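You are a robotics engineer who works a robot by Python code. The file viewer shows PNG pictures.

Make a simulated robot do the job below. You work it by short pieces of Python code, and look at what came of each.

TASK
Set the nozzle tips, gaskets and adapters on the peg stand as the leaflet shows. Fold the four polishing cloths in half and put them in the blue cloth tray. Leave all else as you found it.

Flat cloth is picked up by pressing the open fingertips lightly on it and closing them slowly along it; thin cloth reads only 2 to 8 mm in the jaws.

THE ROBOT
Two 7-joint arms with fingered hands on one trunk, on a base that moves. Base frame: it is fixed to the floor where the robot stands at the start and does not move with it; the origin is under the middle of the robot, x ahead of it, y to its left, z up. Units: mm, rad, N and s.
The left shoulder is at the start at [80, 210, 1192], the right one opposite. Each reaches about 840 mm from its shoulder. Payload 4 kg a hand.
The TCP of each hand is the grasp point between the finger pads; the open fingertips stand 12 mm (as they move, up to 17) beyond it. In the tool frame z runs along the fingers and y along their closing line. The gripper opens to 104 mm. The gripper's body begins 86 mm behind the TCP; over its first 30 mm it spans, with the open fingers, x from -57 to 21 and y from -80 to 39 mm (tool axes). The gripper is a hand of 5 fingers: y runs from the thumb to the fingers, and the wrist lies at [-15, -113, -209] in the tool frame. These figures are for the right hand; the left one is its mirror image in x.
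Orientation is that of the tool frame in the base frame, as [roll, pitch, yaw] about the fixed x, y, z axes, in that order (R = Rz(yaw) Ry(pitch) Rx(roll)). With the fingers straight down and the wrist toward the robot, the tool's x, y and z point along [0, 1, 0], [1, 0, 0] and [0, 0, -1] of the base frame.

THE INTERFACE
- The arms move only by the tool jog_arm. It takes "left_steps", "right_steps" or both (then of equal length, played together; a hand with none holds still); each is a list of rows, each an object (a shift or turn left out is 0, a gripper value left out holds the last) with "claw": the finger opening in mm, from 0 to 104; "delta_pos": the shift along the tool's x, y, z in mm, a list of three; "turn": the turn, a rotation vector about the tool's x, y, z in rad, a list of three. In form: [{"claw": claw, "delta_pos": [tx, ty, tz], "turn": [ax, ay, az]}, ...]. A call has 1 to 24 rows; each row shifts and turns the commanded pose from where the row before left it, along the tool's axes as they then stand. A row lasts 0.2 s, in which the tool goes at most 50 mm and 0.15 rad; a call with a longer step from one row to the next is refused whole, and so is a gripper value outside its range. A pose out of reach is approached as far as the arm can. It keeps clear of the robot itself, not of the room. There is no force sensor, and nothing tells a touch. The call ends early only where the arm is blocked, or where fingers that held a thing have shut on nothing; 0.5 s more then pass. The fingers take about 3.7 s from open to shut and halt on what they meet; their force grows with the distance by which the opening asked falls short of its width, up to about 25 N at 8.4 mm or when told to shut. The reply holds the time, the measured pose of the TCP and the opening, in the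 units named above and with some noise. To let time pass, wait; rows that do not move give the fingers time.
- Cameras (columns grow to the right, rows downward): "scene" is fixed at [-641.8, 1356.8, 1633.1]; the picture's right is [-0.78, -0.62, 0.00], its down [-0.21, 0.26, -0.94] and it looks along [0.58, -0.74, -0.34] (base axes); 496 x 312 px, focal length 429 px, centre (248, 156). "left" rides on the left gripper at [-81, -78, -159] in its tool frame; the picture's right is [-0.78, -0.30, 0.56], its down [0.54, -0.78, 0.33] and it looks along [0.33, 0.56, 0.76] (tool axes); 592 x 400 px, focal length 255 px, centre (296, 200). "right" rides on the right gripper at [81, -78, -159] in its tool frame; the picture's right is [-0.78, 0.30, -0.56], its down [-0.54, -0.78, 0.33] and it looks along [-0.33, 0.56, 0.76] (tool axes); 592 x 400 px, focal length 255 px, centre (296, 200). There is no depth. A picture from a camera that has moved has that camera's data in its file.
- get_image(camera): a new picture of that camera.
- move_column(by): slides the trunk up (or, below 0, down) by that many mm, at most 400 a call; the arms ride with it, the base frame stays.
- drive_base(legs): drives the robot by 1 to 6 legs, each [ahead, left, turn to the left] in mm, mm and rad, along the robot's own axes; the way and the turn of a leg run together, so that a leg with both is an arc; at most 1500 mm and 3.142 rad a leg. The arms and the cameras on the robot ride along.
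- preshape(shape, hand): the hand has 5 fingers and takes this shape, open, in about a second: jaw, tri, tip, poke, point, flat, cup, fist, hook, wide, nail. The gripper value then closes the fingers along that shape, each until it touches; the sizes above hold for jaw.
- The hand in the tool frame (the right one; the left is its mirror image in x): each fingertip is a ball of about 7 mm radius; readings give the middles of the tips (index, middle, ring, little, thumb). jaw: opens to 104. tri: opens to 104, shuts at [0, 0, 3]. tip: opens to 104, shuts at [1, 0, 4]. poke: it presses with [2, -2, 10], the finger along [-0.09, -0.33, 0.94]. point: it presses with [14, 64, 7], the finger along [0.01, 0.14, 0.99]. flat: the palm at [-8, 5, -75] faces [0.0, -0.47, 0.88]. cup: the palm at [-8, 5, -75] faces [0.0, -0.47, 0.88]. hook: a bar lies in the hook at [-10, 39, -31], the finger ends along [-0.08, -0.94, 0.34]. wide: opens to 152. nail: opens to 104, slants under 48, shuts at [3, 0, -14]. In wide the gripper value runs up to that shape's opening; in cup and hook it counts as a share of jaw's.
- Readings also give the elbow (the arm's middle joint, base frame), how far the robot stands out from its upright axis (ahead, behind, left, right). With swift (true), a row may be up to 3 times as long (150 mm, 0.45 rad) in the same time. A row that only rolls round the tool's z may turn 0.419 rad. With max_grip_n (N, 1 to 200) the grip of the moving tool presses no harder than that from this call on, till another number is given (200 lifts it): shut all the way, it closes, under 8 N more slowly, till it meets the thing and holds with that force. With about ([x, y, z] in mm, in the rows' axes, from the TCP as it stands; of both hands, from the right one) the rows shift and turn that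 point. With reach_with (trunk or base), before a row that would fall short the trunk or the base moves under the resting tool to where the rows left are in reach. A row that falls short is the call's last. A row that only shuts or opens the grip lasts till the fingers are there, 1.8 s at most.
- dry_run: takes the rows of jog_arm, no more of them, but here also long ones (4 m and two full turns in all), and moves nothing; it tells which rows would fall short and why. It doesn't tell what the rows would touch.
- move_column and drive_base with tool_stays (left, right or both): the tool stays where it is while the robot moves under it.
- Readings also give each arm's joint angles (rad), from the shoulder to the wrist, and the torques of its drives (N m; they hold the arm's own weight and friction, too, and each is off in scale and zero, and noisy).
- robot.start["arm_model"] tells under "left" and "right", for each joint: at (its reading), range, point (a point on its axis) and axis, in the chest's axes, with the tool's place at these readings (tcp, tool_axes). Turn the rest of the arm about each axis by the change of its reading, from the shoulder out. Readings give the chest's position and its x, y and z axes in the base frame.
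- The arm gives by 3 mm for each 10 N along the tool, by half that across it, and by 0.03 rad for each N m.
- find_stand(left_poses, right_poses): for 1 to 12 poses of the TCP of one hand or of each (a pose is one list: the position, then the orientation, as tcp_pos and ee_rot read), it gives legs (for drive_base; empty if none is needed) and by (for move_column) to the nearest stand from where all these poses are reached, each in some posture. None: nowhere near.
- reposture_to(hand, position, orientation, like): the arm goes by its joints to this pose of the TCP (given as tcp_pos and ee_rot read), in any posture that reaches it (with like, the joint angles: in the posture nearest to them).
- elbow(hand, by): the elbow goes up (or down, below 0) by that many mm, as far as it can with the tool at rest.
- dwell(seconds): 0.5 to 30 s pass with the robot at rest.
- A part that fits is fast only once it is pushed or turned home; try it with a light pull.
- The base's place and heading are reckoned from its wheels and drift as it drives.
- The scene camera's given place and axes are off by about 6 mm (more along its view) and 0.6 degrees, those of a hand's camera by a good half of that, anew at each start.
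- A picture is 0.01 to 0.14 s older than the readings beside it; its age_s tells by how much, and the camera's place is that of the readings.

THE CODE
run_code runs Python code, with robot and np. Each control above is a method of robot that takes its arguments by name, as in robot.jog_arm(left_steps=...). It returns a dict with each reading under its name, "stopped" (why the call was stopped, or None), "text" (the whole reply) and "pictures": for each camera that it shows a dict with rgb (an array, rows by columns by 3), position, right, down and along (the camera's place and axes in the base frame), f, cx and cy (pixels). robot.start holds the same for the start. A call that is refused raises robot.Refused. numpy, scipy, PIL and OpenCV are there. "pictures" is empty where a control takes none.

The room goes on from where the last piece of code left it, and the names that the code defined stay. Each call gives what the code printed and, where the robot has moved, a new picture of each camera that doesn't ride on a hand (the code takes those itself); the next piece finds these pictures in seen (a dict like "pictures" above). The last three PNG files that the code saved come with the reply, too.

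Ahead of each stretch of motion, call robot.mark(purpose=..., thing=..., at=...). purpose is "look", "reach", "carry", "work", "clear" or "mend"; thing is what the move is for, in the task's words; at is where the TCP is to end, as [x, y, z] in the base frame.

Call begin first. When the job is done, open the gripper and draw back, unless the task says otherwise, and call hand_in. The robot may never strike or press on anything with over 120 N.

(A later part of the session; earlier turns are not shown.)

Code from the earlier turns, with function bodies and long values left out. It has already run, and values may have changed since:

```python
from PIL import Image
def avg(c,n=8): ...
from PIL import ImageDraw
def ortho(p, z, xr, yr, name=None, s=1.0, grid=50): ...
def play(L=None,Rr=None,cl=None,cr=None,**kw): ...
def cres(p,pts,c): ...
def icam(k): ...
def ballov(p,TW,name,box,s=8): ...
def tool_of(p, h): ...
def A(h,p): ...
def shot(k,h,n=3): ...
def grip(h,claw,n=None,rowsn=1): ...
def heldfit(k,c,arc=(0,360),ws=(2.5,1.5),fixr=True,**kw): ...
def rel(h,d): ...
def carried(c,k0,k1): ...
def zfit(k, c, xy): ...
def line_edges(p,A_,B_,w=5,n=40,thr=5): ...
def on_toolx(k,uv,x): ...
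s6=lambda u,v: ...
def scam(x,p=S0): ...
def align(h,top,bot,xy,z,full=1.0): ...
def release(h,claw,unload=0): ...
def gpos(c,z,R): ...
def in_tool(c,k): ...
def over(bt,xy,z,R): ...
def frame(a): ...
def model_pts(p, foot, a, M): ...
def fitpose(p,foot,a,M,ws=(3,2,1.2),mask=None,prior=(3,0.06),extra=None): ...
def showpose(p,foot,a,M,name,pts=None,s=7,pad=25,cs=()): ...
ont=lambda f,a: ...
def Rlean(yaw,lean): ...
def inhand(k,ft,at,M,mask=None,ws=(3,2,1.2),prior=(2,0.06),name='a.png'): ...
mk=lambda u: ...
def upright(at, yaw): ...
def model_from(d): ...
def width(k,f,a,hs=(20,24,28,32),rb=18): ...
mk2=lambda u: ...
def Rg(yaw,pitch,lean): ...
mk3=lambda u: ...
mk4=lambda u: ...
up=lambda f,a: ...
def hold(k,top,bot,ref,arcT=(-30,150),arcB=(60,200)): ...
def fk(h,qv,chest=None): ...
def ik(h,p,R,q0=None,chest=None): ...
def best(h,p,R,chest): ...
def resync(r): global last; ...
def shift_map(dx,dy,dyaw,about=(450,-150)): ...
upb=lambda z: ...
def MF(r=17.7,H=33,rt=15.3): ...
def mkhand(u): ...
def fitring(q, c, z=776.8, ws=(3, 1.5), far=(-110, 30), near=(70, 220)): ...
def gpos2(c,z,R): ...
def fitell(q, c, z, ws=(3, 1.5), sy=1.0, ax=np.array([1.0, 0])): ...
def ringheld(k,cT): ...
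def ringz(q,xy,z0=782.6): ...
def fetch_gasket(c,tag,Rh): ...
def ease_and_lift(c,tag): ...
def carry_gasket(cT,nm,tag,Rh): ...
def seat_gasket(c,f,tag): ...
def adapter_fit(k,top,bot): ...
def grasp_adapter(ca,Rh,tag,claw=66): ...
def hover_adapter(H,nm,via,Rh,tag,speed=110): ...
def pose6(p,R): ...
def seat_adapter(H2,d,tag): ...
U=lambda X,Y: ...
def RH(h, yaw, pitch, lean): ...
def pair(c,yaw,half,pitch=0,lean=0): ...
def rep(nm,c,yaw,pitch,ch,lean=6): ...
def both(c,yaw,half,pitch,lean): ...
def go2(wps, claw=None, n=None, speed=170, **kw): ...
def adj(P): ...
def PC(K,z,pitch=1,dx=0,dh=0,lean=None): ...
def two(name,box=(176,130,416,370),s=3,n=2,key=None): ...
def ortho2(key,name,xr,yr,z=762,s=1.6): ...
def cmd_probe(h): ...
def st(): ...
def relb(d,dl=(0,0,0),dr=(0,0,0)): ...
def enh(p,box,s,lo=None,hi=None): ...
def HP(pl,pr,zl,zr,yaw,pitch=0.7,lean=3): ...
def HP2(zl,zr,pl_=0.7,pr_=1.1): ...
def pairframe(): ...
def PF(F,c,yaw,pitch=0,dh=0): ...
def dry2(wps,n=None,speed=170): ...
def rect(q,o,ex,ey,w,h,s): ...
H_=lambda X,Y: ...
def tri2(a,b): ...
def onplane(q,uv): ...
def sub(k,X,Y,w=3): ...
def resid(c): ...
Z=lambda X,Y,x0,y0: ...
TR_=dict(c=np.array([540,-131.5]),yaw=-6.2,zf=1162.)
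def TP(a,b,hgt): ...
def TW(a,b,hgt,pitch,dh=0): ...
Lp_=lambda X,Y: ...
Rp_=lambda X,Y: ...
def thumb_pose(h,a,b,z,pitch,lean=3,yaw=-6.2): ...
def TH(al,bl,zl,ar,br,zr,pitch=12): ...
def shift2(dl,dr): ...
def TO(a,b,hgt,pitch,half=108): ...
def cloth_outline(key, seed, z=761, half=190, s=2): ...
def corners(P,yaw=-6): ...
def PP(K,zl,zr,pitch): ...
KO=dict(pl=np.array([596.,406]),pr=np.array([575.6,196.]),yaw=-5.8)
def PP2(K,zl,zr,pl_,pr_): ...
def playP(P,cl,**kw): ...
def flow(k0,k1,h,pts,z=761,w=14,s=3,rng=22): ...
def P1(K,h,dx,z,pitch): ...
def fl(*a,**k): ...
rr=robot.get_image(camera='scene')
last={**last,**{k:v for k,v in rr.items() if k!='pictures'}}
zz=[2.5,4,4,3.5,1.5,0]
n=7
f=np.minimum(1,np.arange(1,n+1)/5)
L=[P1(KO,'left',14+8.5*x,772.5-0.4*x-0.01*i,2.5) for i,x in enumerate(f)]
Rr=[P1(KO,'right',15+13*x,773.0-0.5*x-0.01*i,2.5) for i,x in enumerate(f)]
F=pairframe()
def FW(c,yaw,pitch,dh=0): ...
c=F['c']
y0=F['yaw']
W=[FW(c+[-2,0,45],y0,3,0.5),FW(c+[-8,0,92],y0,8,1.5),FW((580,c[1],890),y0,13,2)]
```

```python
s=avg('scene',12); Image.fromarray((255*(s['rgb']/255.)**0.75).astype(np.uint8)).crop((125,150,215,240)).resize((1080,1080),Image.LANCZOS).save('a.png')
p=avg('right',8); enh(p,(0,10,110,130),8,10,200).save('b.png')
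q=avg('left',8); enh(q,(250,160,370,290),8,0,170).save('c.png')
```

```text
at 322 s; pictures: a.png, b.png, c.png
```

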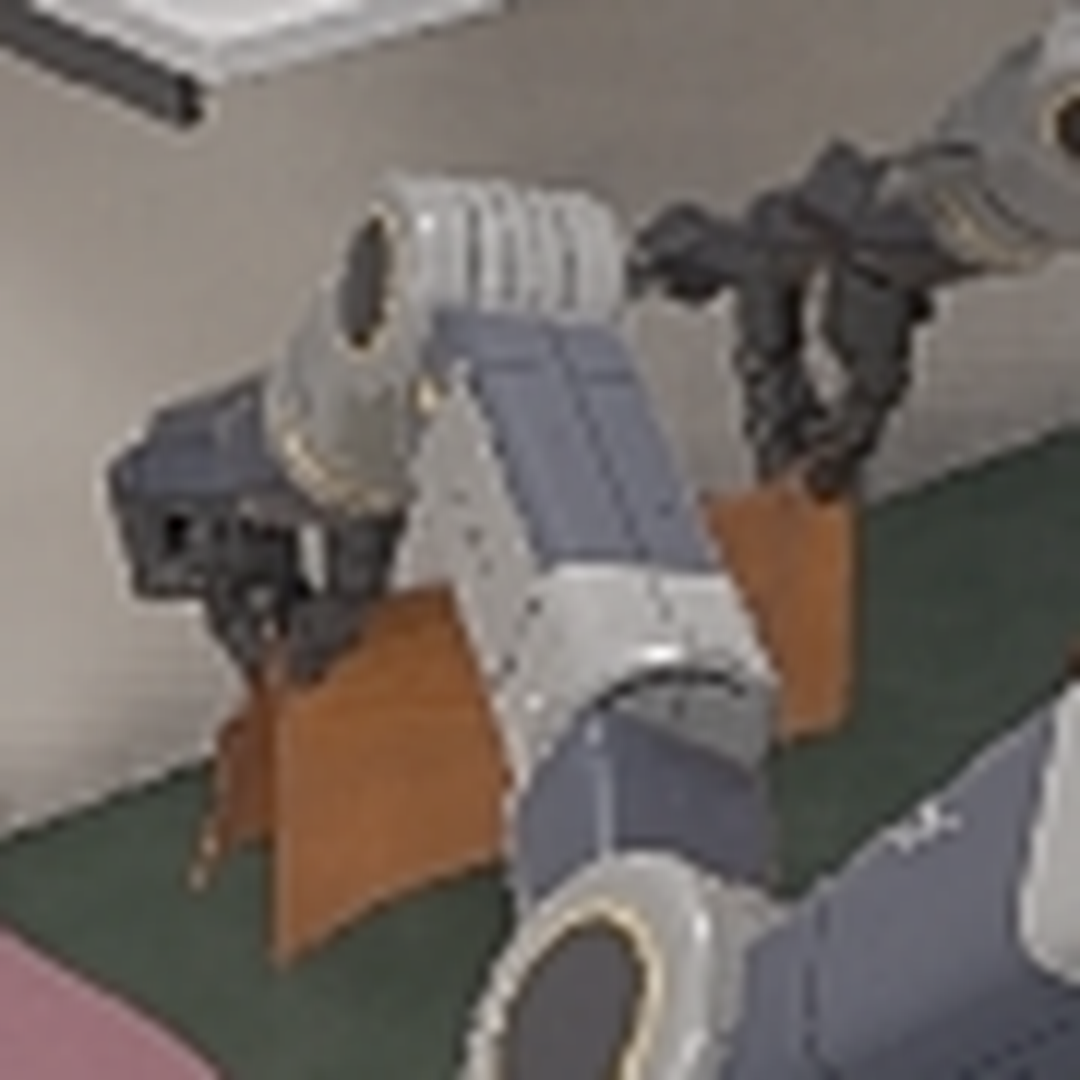

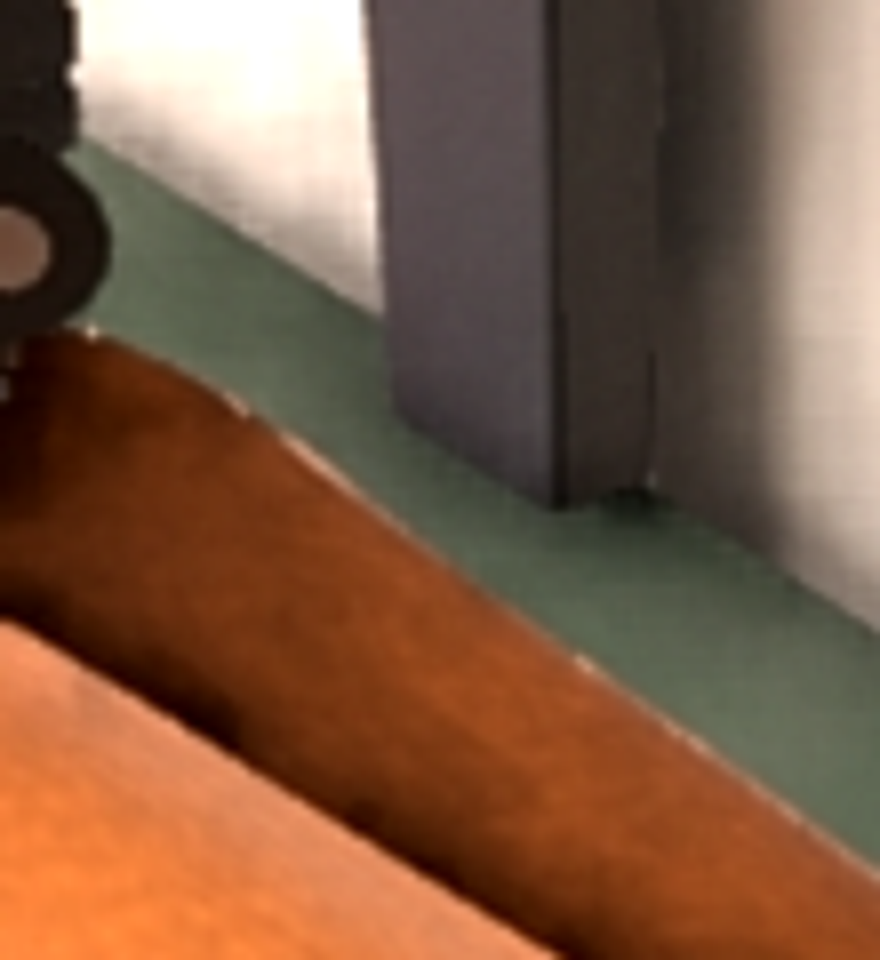

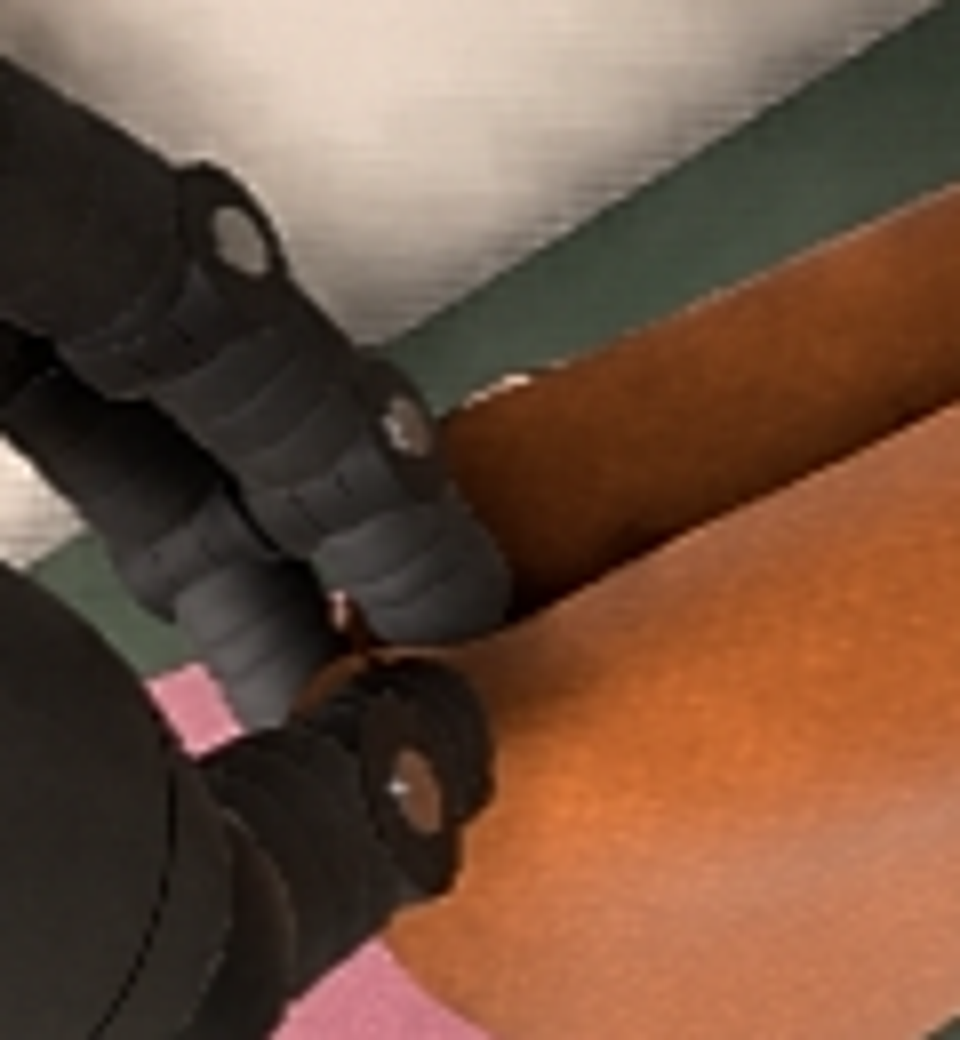

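```python
robot.mark(purpose='carry',thing='orange polishing cloth',at=[330,-20,1322])
W=[FW((490,299,898),-4.5,15,2),FW((395,297,925),-5.2,15,2),FW((335,295,1003),-5.8,15,2)]
if dry2(W,speed=150):
    r=go2(W,speed=150); st()
    if not r['stopped']:
        two('a.png',key='O9',box=(0,0,416,400),s=1.8)
```

```text
11 every row is in reach

left tcp [ 346.8  399.9 1001.8] err [ 0.92 -2.19 -1.2 ] roterr(mrad) [-0. -2. -5.] grip 8.1 elbow [151.0, 620.0, 931.0]
right tcp [ 324.6  187.1 1001.1] err [ 0.48 -0.81 -1.9 ] roterr(mrad) [-1. -3.  2.] grip 0.0 elbow [130.0, 18.0, 922.0]
t 324.6 stopped None chest [-127.5, 331.0, 1139.5]
left [ 0.9 -2.2 -1.2] [[355.5, 390.9, 1002.0], [357.8, 407.0, 1002.1], [343.2, 399.5, 1001.3]] [[-7.6, 9.6, 2.7], [8.6, 9.7, 1.9], [-0.9, -3.5, -0.4]]
right [ 0.5 -0.8 -1.9] [[325.9, 197.6, 998.6], [322.9, 179.4, 997.5], [311.0, 189.6, 994.8]] [[10.4, -0.7, 3.0], [-8.0, -1.6, 2.8], [0.5, -15.0, 2.5]]
at 325 s; pictures: scene, a.png
```

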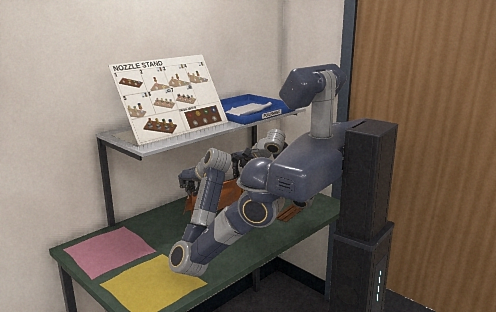

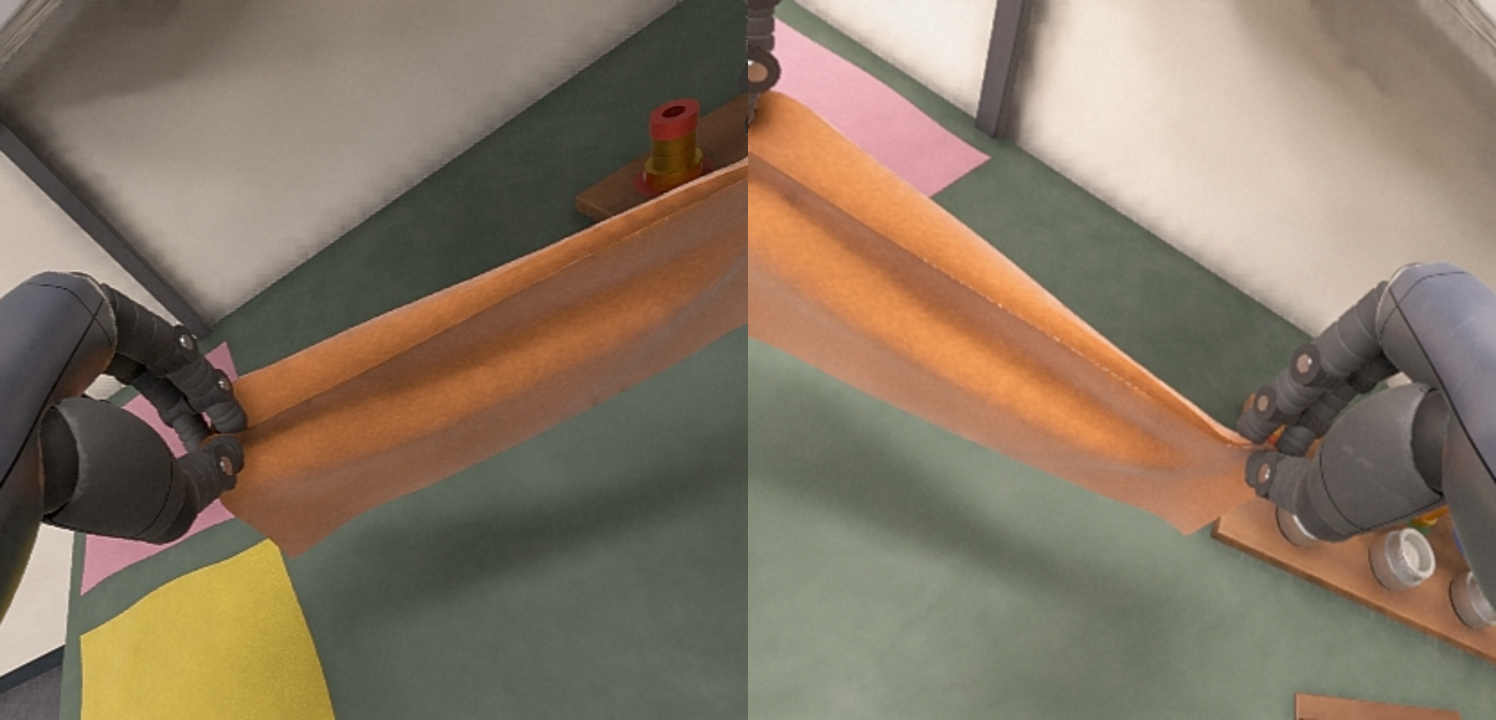

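```python
r=robot.move_column(by=320); resync(r)
r=robot.drive_base(legs=[[0,-322,0]]); resync(r)
shot('U0l','left',4); shot('U0r','right',4)
def tray_view(key,name,z=1192):
    ims=[]
    for h in 'lr':
        I=ortho(icam(key+h),z,(340,760),(-360,120),None,1.6); d=ImageDraw.Draw(I)
        pts=[TP(a,b,0) for a,b in [(161,172),(161,-172),(-161,-172),(-161,172),(161,172)]]
        d.line([((120-p[1])*1.6,(760-p[0])*1.6) for p in pts],fill=(255,255,0)); ims.append(I)
    I=Image.new('RGB',(ims[0].width*2,ims[0].height)); I.paste(ims[0],(0,0)); I.paste(ims[1],(ims[0].width,0)); I.save(name)
tray_view('U0','a.png'); two('b.png',box=(0,0,592,400),s=1.3)
```

```text
base [-131.5, 333.4, 0.006] stopped None L [346.2, 400.3, 1321.0] [2.878, 0.044, 1.421] R [324.5, 187.7, 1320.4] [2.878, -0.056, 1.457] chest [-127.4, 331.0, 1459.8]
base [-129.1, 7.6, -0.003] stopped None L [347.6, 78.6, 1321.2] [2.878, 0.047, 1.415] R [324.8, -134.2, 1321.2] [2.878, -0.054, 1.449] chest [-126.2, 12.8, 1459.4]
at 334 s; pictures: scene, a.png, b.png
```

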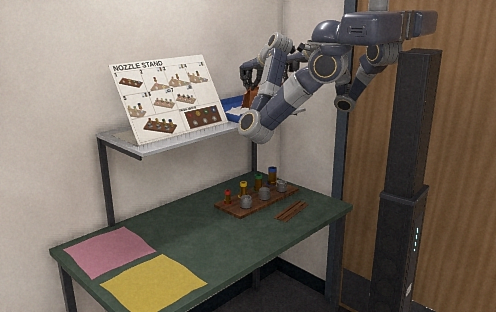

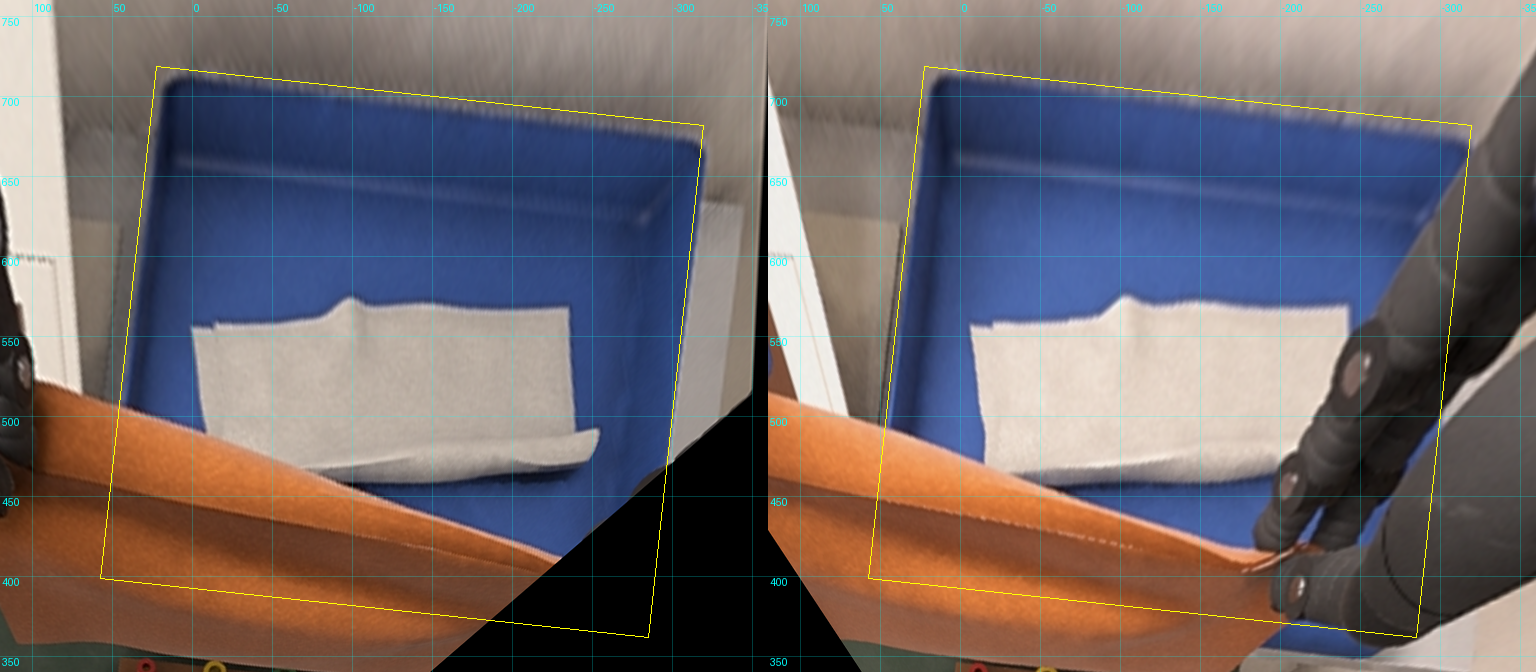

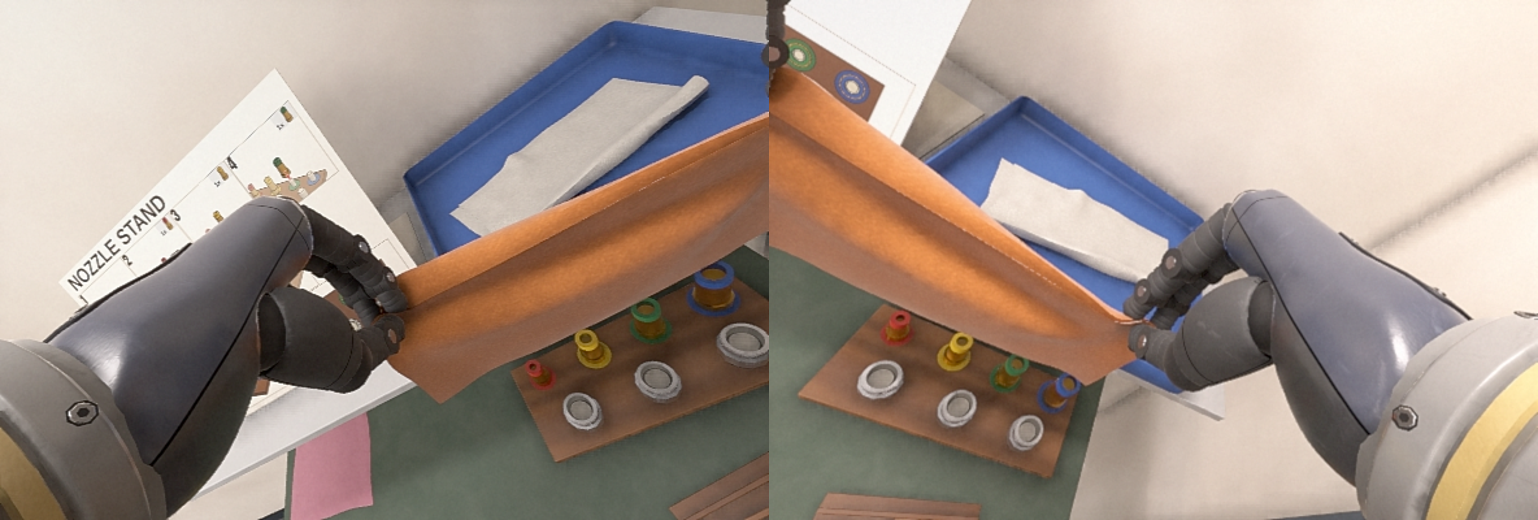

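```python
TR_['c']=np.array([536,-135.5])
F=pairframe(); F['p0']=15; print(F['yaw'],F['c'])
def TW(a,b,hgt,pitch,dh=0): return FW(TP(a,b,hgt),TR_['yaw'],pitch,dh)
robot.mark(purpose='carry',thing='orange polishing cloth',at=TP(-8,-6,24).round().tolist())
W=[TW(-170,45,164,18),TW(-95,0,165,21),TW(40,-10,152,27),TW(112,-10,128,29)]
if dry2(W,speed=150):
    r=go2(W,speed=150); st()
    two('b.png',key='U1',box=(0,0,416,400),s=1.8,n=1)
    if not r['stopped']:
        W=[TW(92,-9,113,29),TW(60,-8,95,29),TW(28,-7,70,29),TW(6,-6,46,29),TW(-8,-6,24,29)]
        r=go2(W,speed=80); st()
        two('a.png',key='U2',box=(0,0,416,400),s=1.8)
        ortho2('U2','c.png',(400,740),(-340,80),z=1165,s=1.9)
```

```text
-6.115503566285411 [ 336.2  -27.8 1321.2]
13 every row is in reach

left tcp [ 657.2  -56.4 1290.4] err [-0.62 -5.25  0.4 ] roterr(mrad) [ 6.  4. -3.] grip 8.1 elbow [231.0, 183.0, 1355.0]
right tcp [ 633.9 -269.3 1288.8] err [-0.81 -5.38 -1.2 ] roterr(mrad) [4. 4. 1.] grip 0.0 elbow [162.0, -327.0, 1289.0]
t 336.6 stopped None chest [-124.4, 7.6, 1459.5]
left [-0.6 -5.2  0.4] [[665.5, -65.5, 1292.9], [667.9, -49.4, 1293.2], [653.8, -56.8, 1289.1]] [[-7.6, 9.6, 2.7], [8.6, 9.7, 1.9], [-0.9, -3.5, -0.4]]
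right [-0.8 -5.4 -1.2] [[635.9, -258.9, 1286.5], [634.2, -278.3, 1284.6], [622.2, -266.9, 1279.4]] [[10.4, -0.7, 3.0], [-9.1, -0.6, 3.8], [0.5, -15.0, 2.5]]
left tcp [ 538.7  -38.7 1185.8] err [-0.26 -4.48 -0.2 ] roterr(mrad) [ 4.  3. -2.] grip 8.1 elbow [157.0, 241.0, 1242.0]
right tcp [ 515.5 -250.7 1185.4] err [-0.34 -3.72 -0.6 ] roterr(mrad) [4. 2. 3.] grip 0.0 elbow [40.0, -298.0, 1190.0]
t 340.2 stopped None chest [-125.9, 8.1, 1459.8]
left [-0.3 -4.5 -0.2] [[547.0, -47.8, 1188.3], [549.4, -31.7, 1188.6], [535.3, -39.1, 1184.5]] [[-7.6, 9.6, 2.7], [8.6, 9.7, 1.9], [-0.9, -3.5, -0.4]]
right [-0.3 -3.7 -0.6] [[517.5, -240.3, 1183.1], [515.9, -259.7, 1181.2], [504.6, -249.0, 1176.1]] [[10.4, -0.7, 3.0], [-9.1, -0.6, 3.8], [0.0, -14.1, 2.8]]
at 340 s; pictures: scene, b.png, a.png, c.png
```

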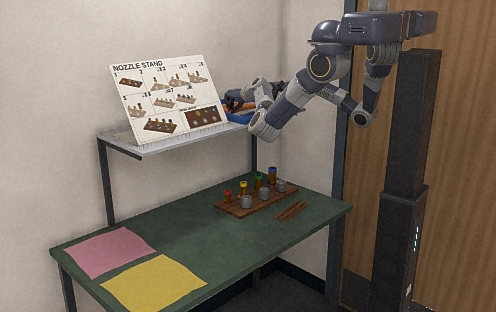

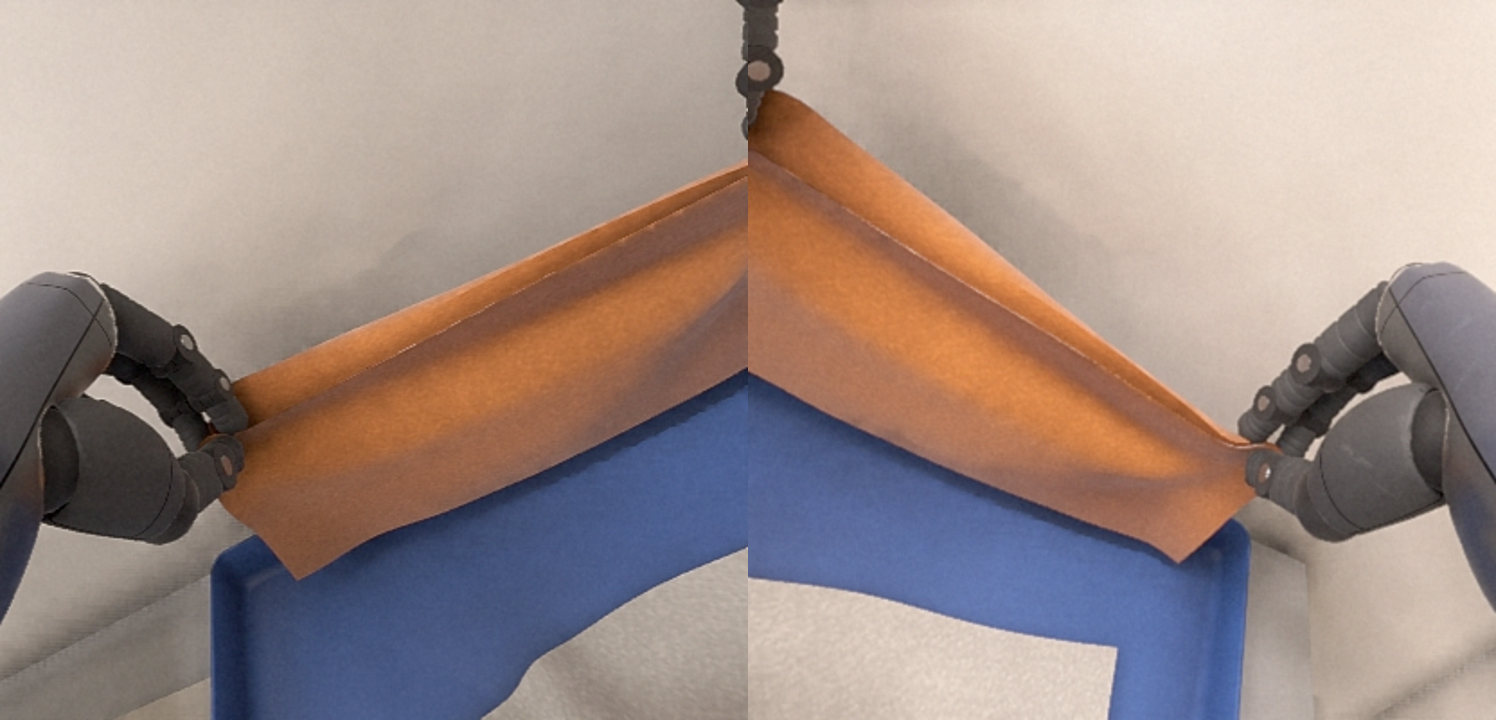

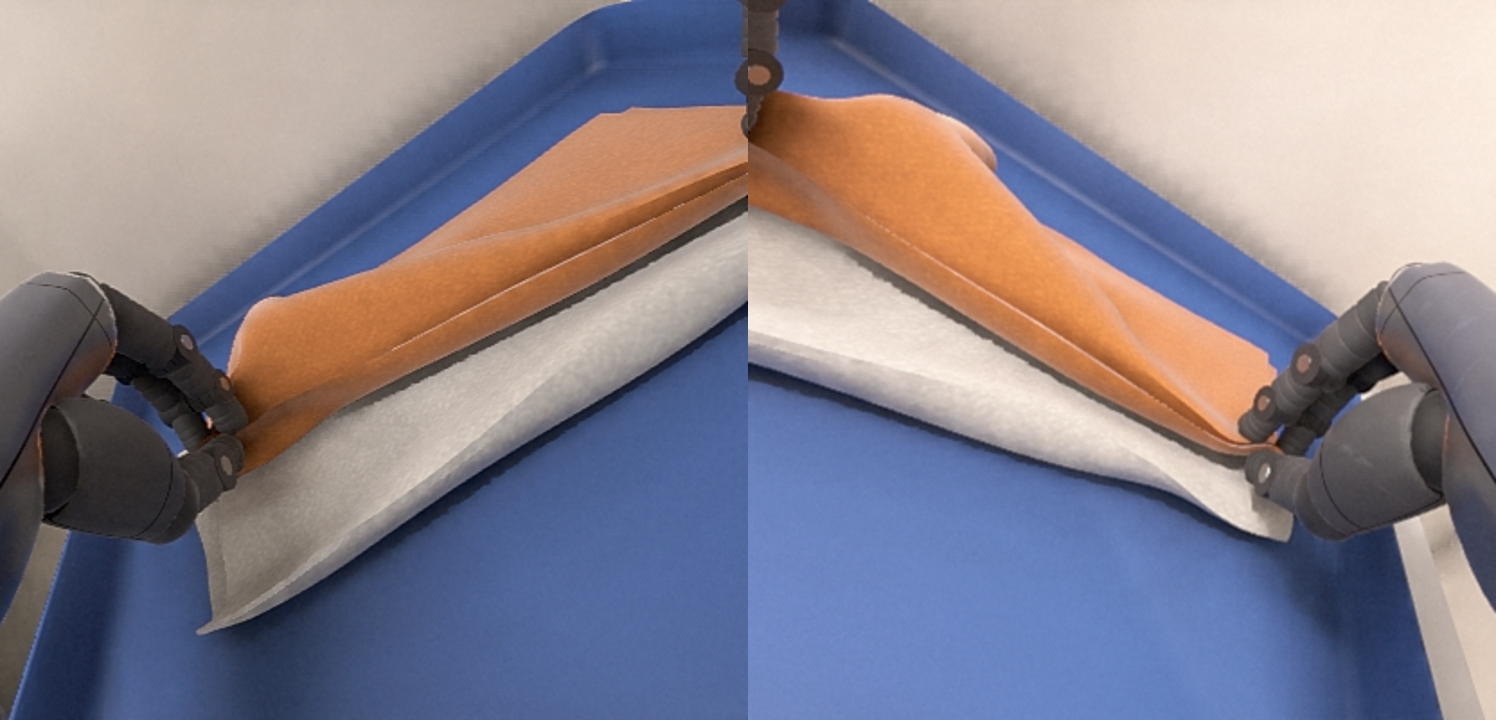

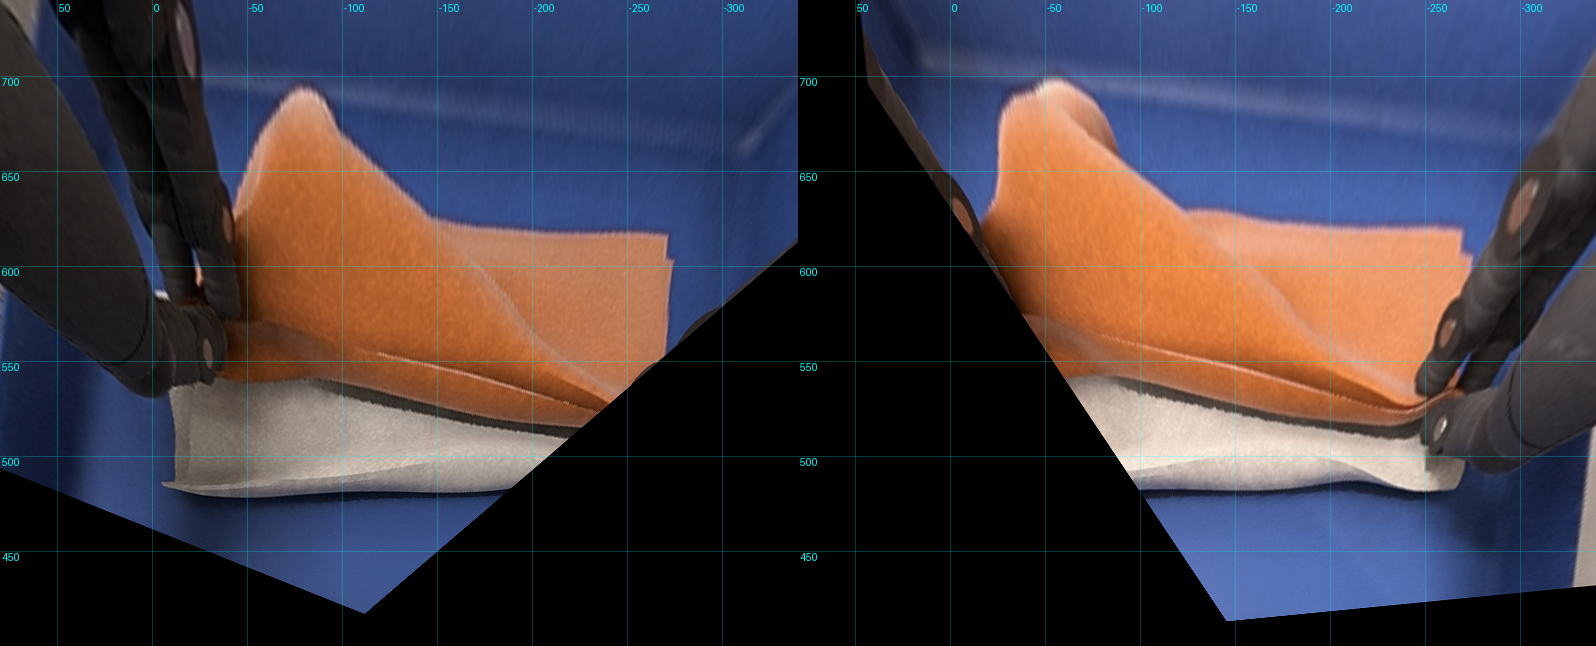

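```python
s=avg('scene',12); Image.fromarray((255*(s['rgb']/255.)**0.75).astype(np.uint8)).crop((212,80,272,130)).resize((1200,1000),Image.LANCZOS).save('a.png')
p=avg('right',8); enh(p,(0,20,200,160),6,20,255).save('b.png')
q=avg('left',8); enh(q,(260,120,440,280),6,0,220).save('c.png')
```

```text
at 340 s; pictures: a.png, b.png, c.png
```

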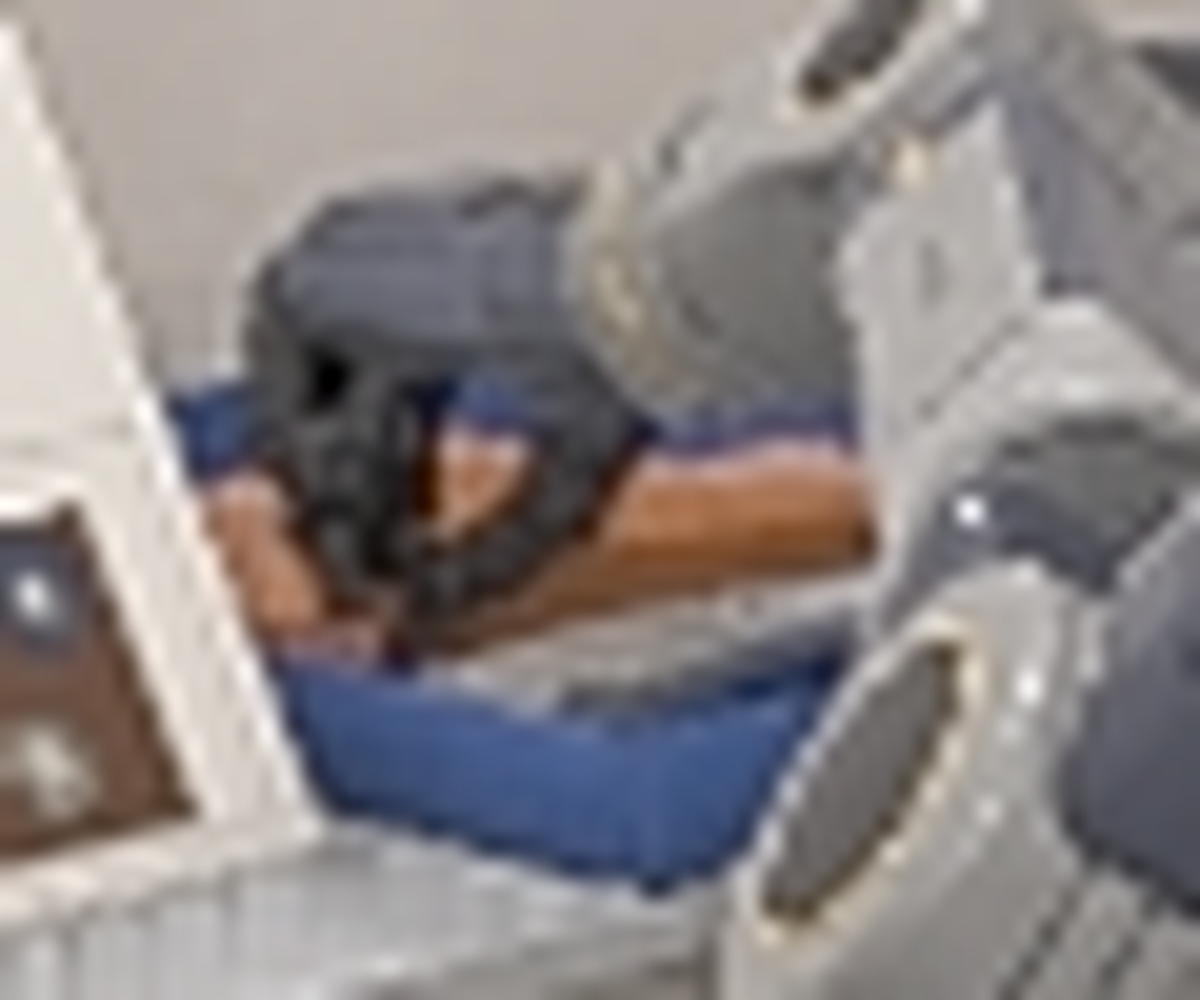

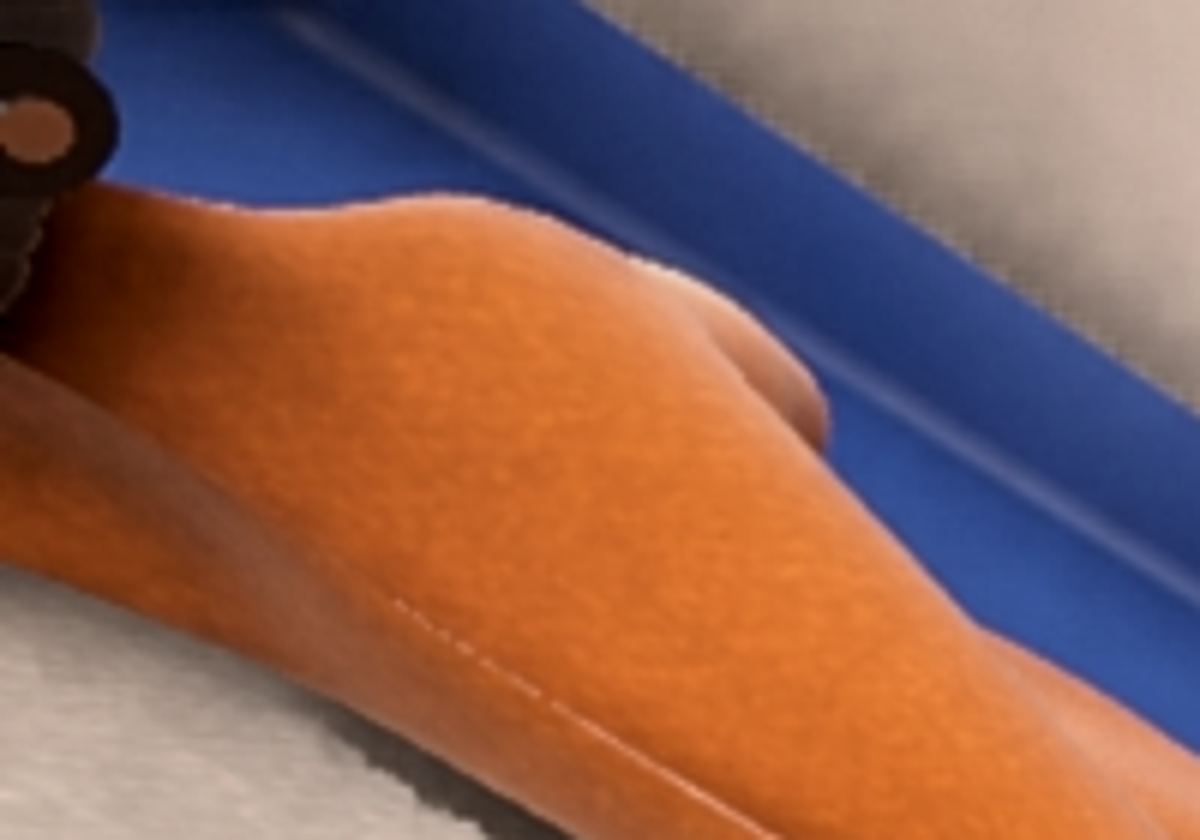

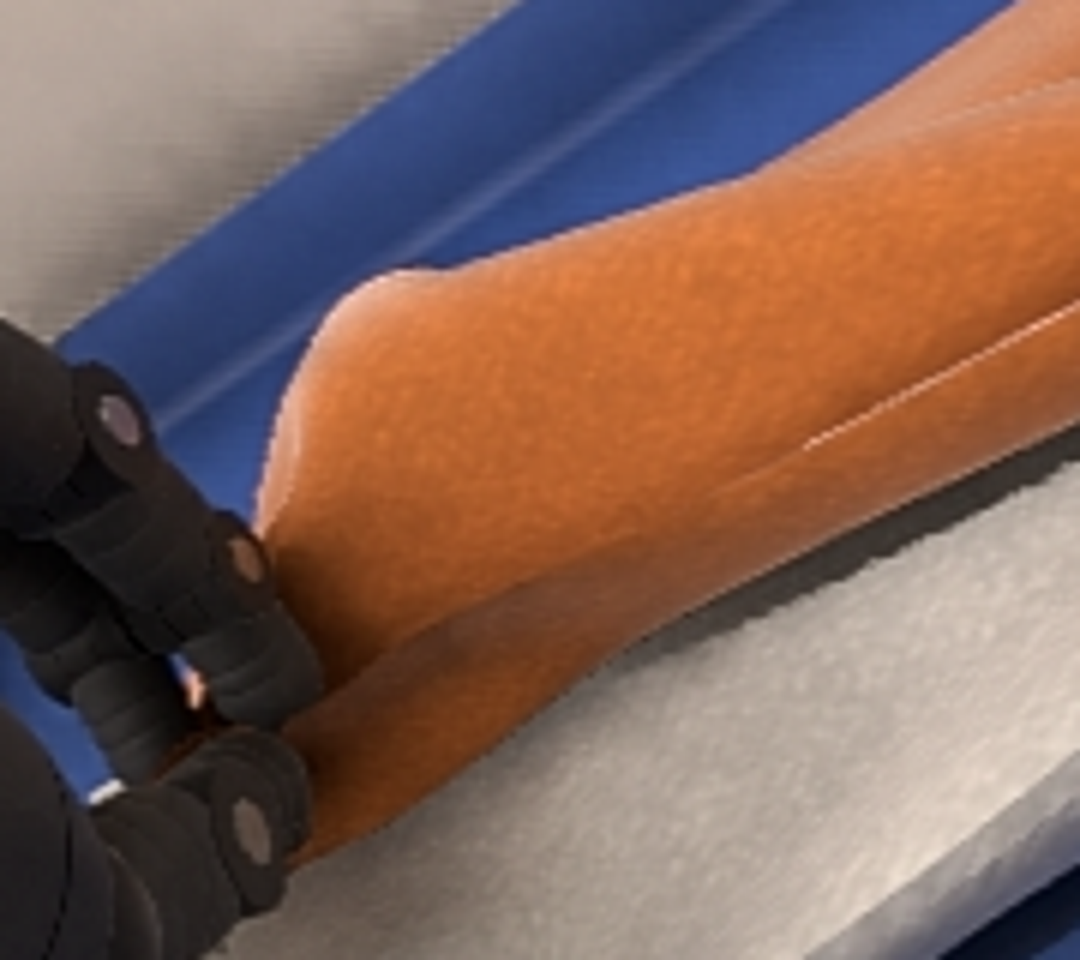

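```python
robot.mark(purpose='clear',thing='orange polishing cloth',at=TP(-70,0,122).round().tolist())
P=[TW(-10,-6,25,27),TW(-12,-6,26.5,25),TW(-13,-6,28,23),TW(-14,-6,29,22)]
r=playP(P,30); st()
W=[TW(-28,-6,46,20),TW(-50,-4,82,14),TW(-60,0,122,8)]
r=go2(W,speed=110); st()
two('a.png',key='U3',box=(0,0,416,400),s=1.8)
ortho2('U3','c.png',(400,740),(-340,80),z=1165,s=1.9)
s=avg('scene',8); Image.fromarray((255*(s['rgb']/255.)**0.75).astype(np.uint8)).crop((212,80,302,130)).resize((1440,800),Image.LANCZOS).save('b.png')
```

```text
left tcp [ 533.4  -36.6 1190.7] err [ 0.41 -3.03 -0.3 ] roterr(mrad) [ 3. -6. -3.] grip 29.6 elbow [169.0, 238.0, 1254.0]
right tcp [ 509.5 -248.6 1190.5] err [-0.38 -2.26 -0.5 ] roterr(mrad) [ 2. -1. -1.] grip 31.9 elbow [61.0, -309.0, 1202.0]
t 342.1 stopped None chest [-125.6, 8.0, 1459.7]
left [ 0.4 -3.  -0.3] [[553.9, -48.8, 1195.4], [557.0, -31.5, 1195.8], [513.9, -33.8, 1179.5]] [[-8.8, 22.2, 4.4], [8.7, 22.8, 3.5], [0.0, -22.5, 2.8]]
right [-0.4 -2.3 -0.5] [[532.7, -242.7, 1195.2], [530.8, -260.3, 1194.5], [489.2, -245.5, 1178.2]] [[8.8, 22.3, 4.5], [-8.9, 22.6, 4.3], [0.0, -23.7, 3.7]]
left tcp [ 488.   -26.2 1284.4] err [ 0.09 -3.56  0.4 ] roterr(mrad) [ 1.  4. -3.] grip 29.6 elbow [211.0, 229.0, 1307.0]
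right tcp [ 464.4 -237.1 1284.1] err [-0.39 -1.7   0.1 ] roterr(mrad) [ 3. -1. -0.] grip 31.9 elbow [129.0, -339.0, 1259.9]
t 343.8 stopped None chest [-125.2, 7.9, 1458.7]
left [ 0.1 -3.6  0.4] [[509.0, -38.4, 1283.5], [512.1, -21.2, 1283.6], [466.3, -23.1, 1278.5]] [[-8.8, 22.2, 4.4], [8.7, 22.8, 3.5], [0.0, -22.5, 2.8]]
right [-0.4 -1.7  0.1] [[488.1, -231.3, 1283.3], [486.0, -248.8, 1282.5], [441.7, -233.7, 1277.1]] [[8.8, 22.3, 4.5], [-8.9, 22.6, 4.3], [0.0, -23.7, 3.7]]
at 344 s; pictures: scene, a.png, c.png, b.png
```

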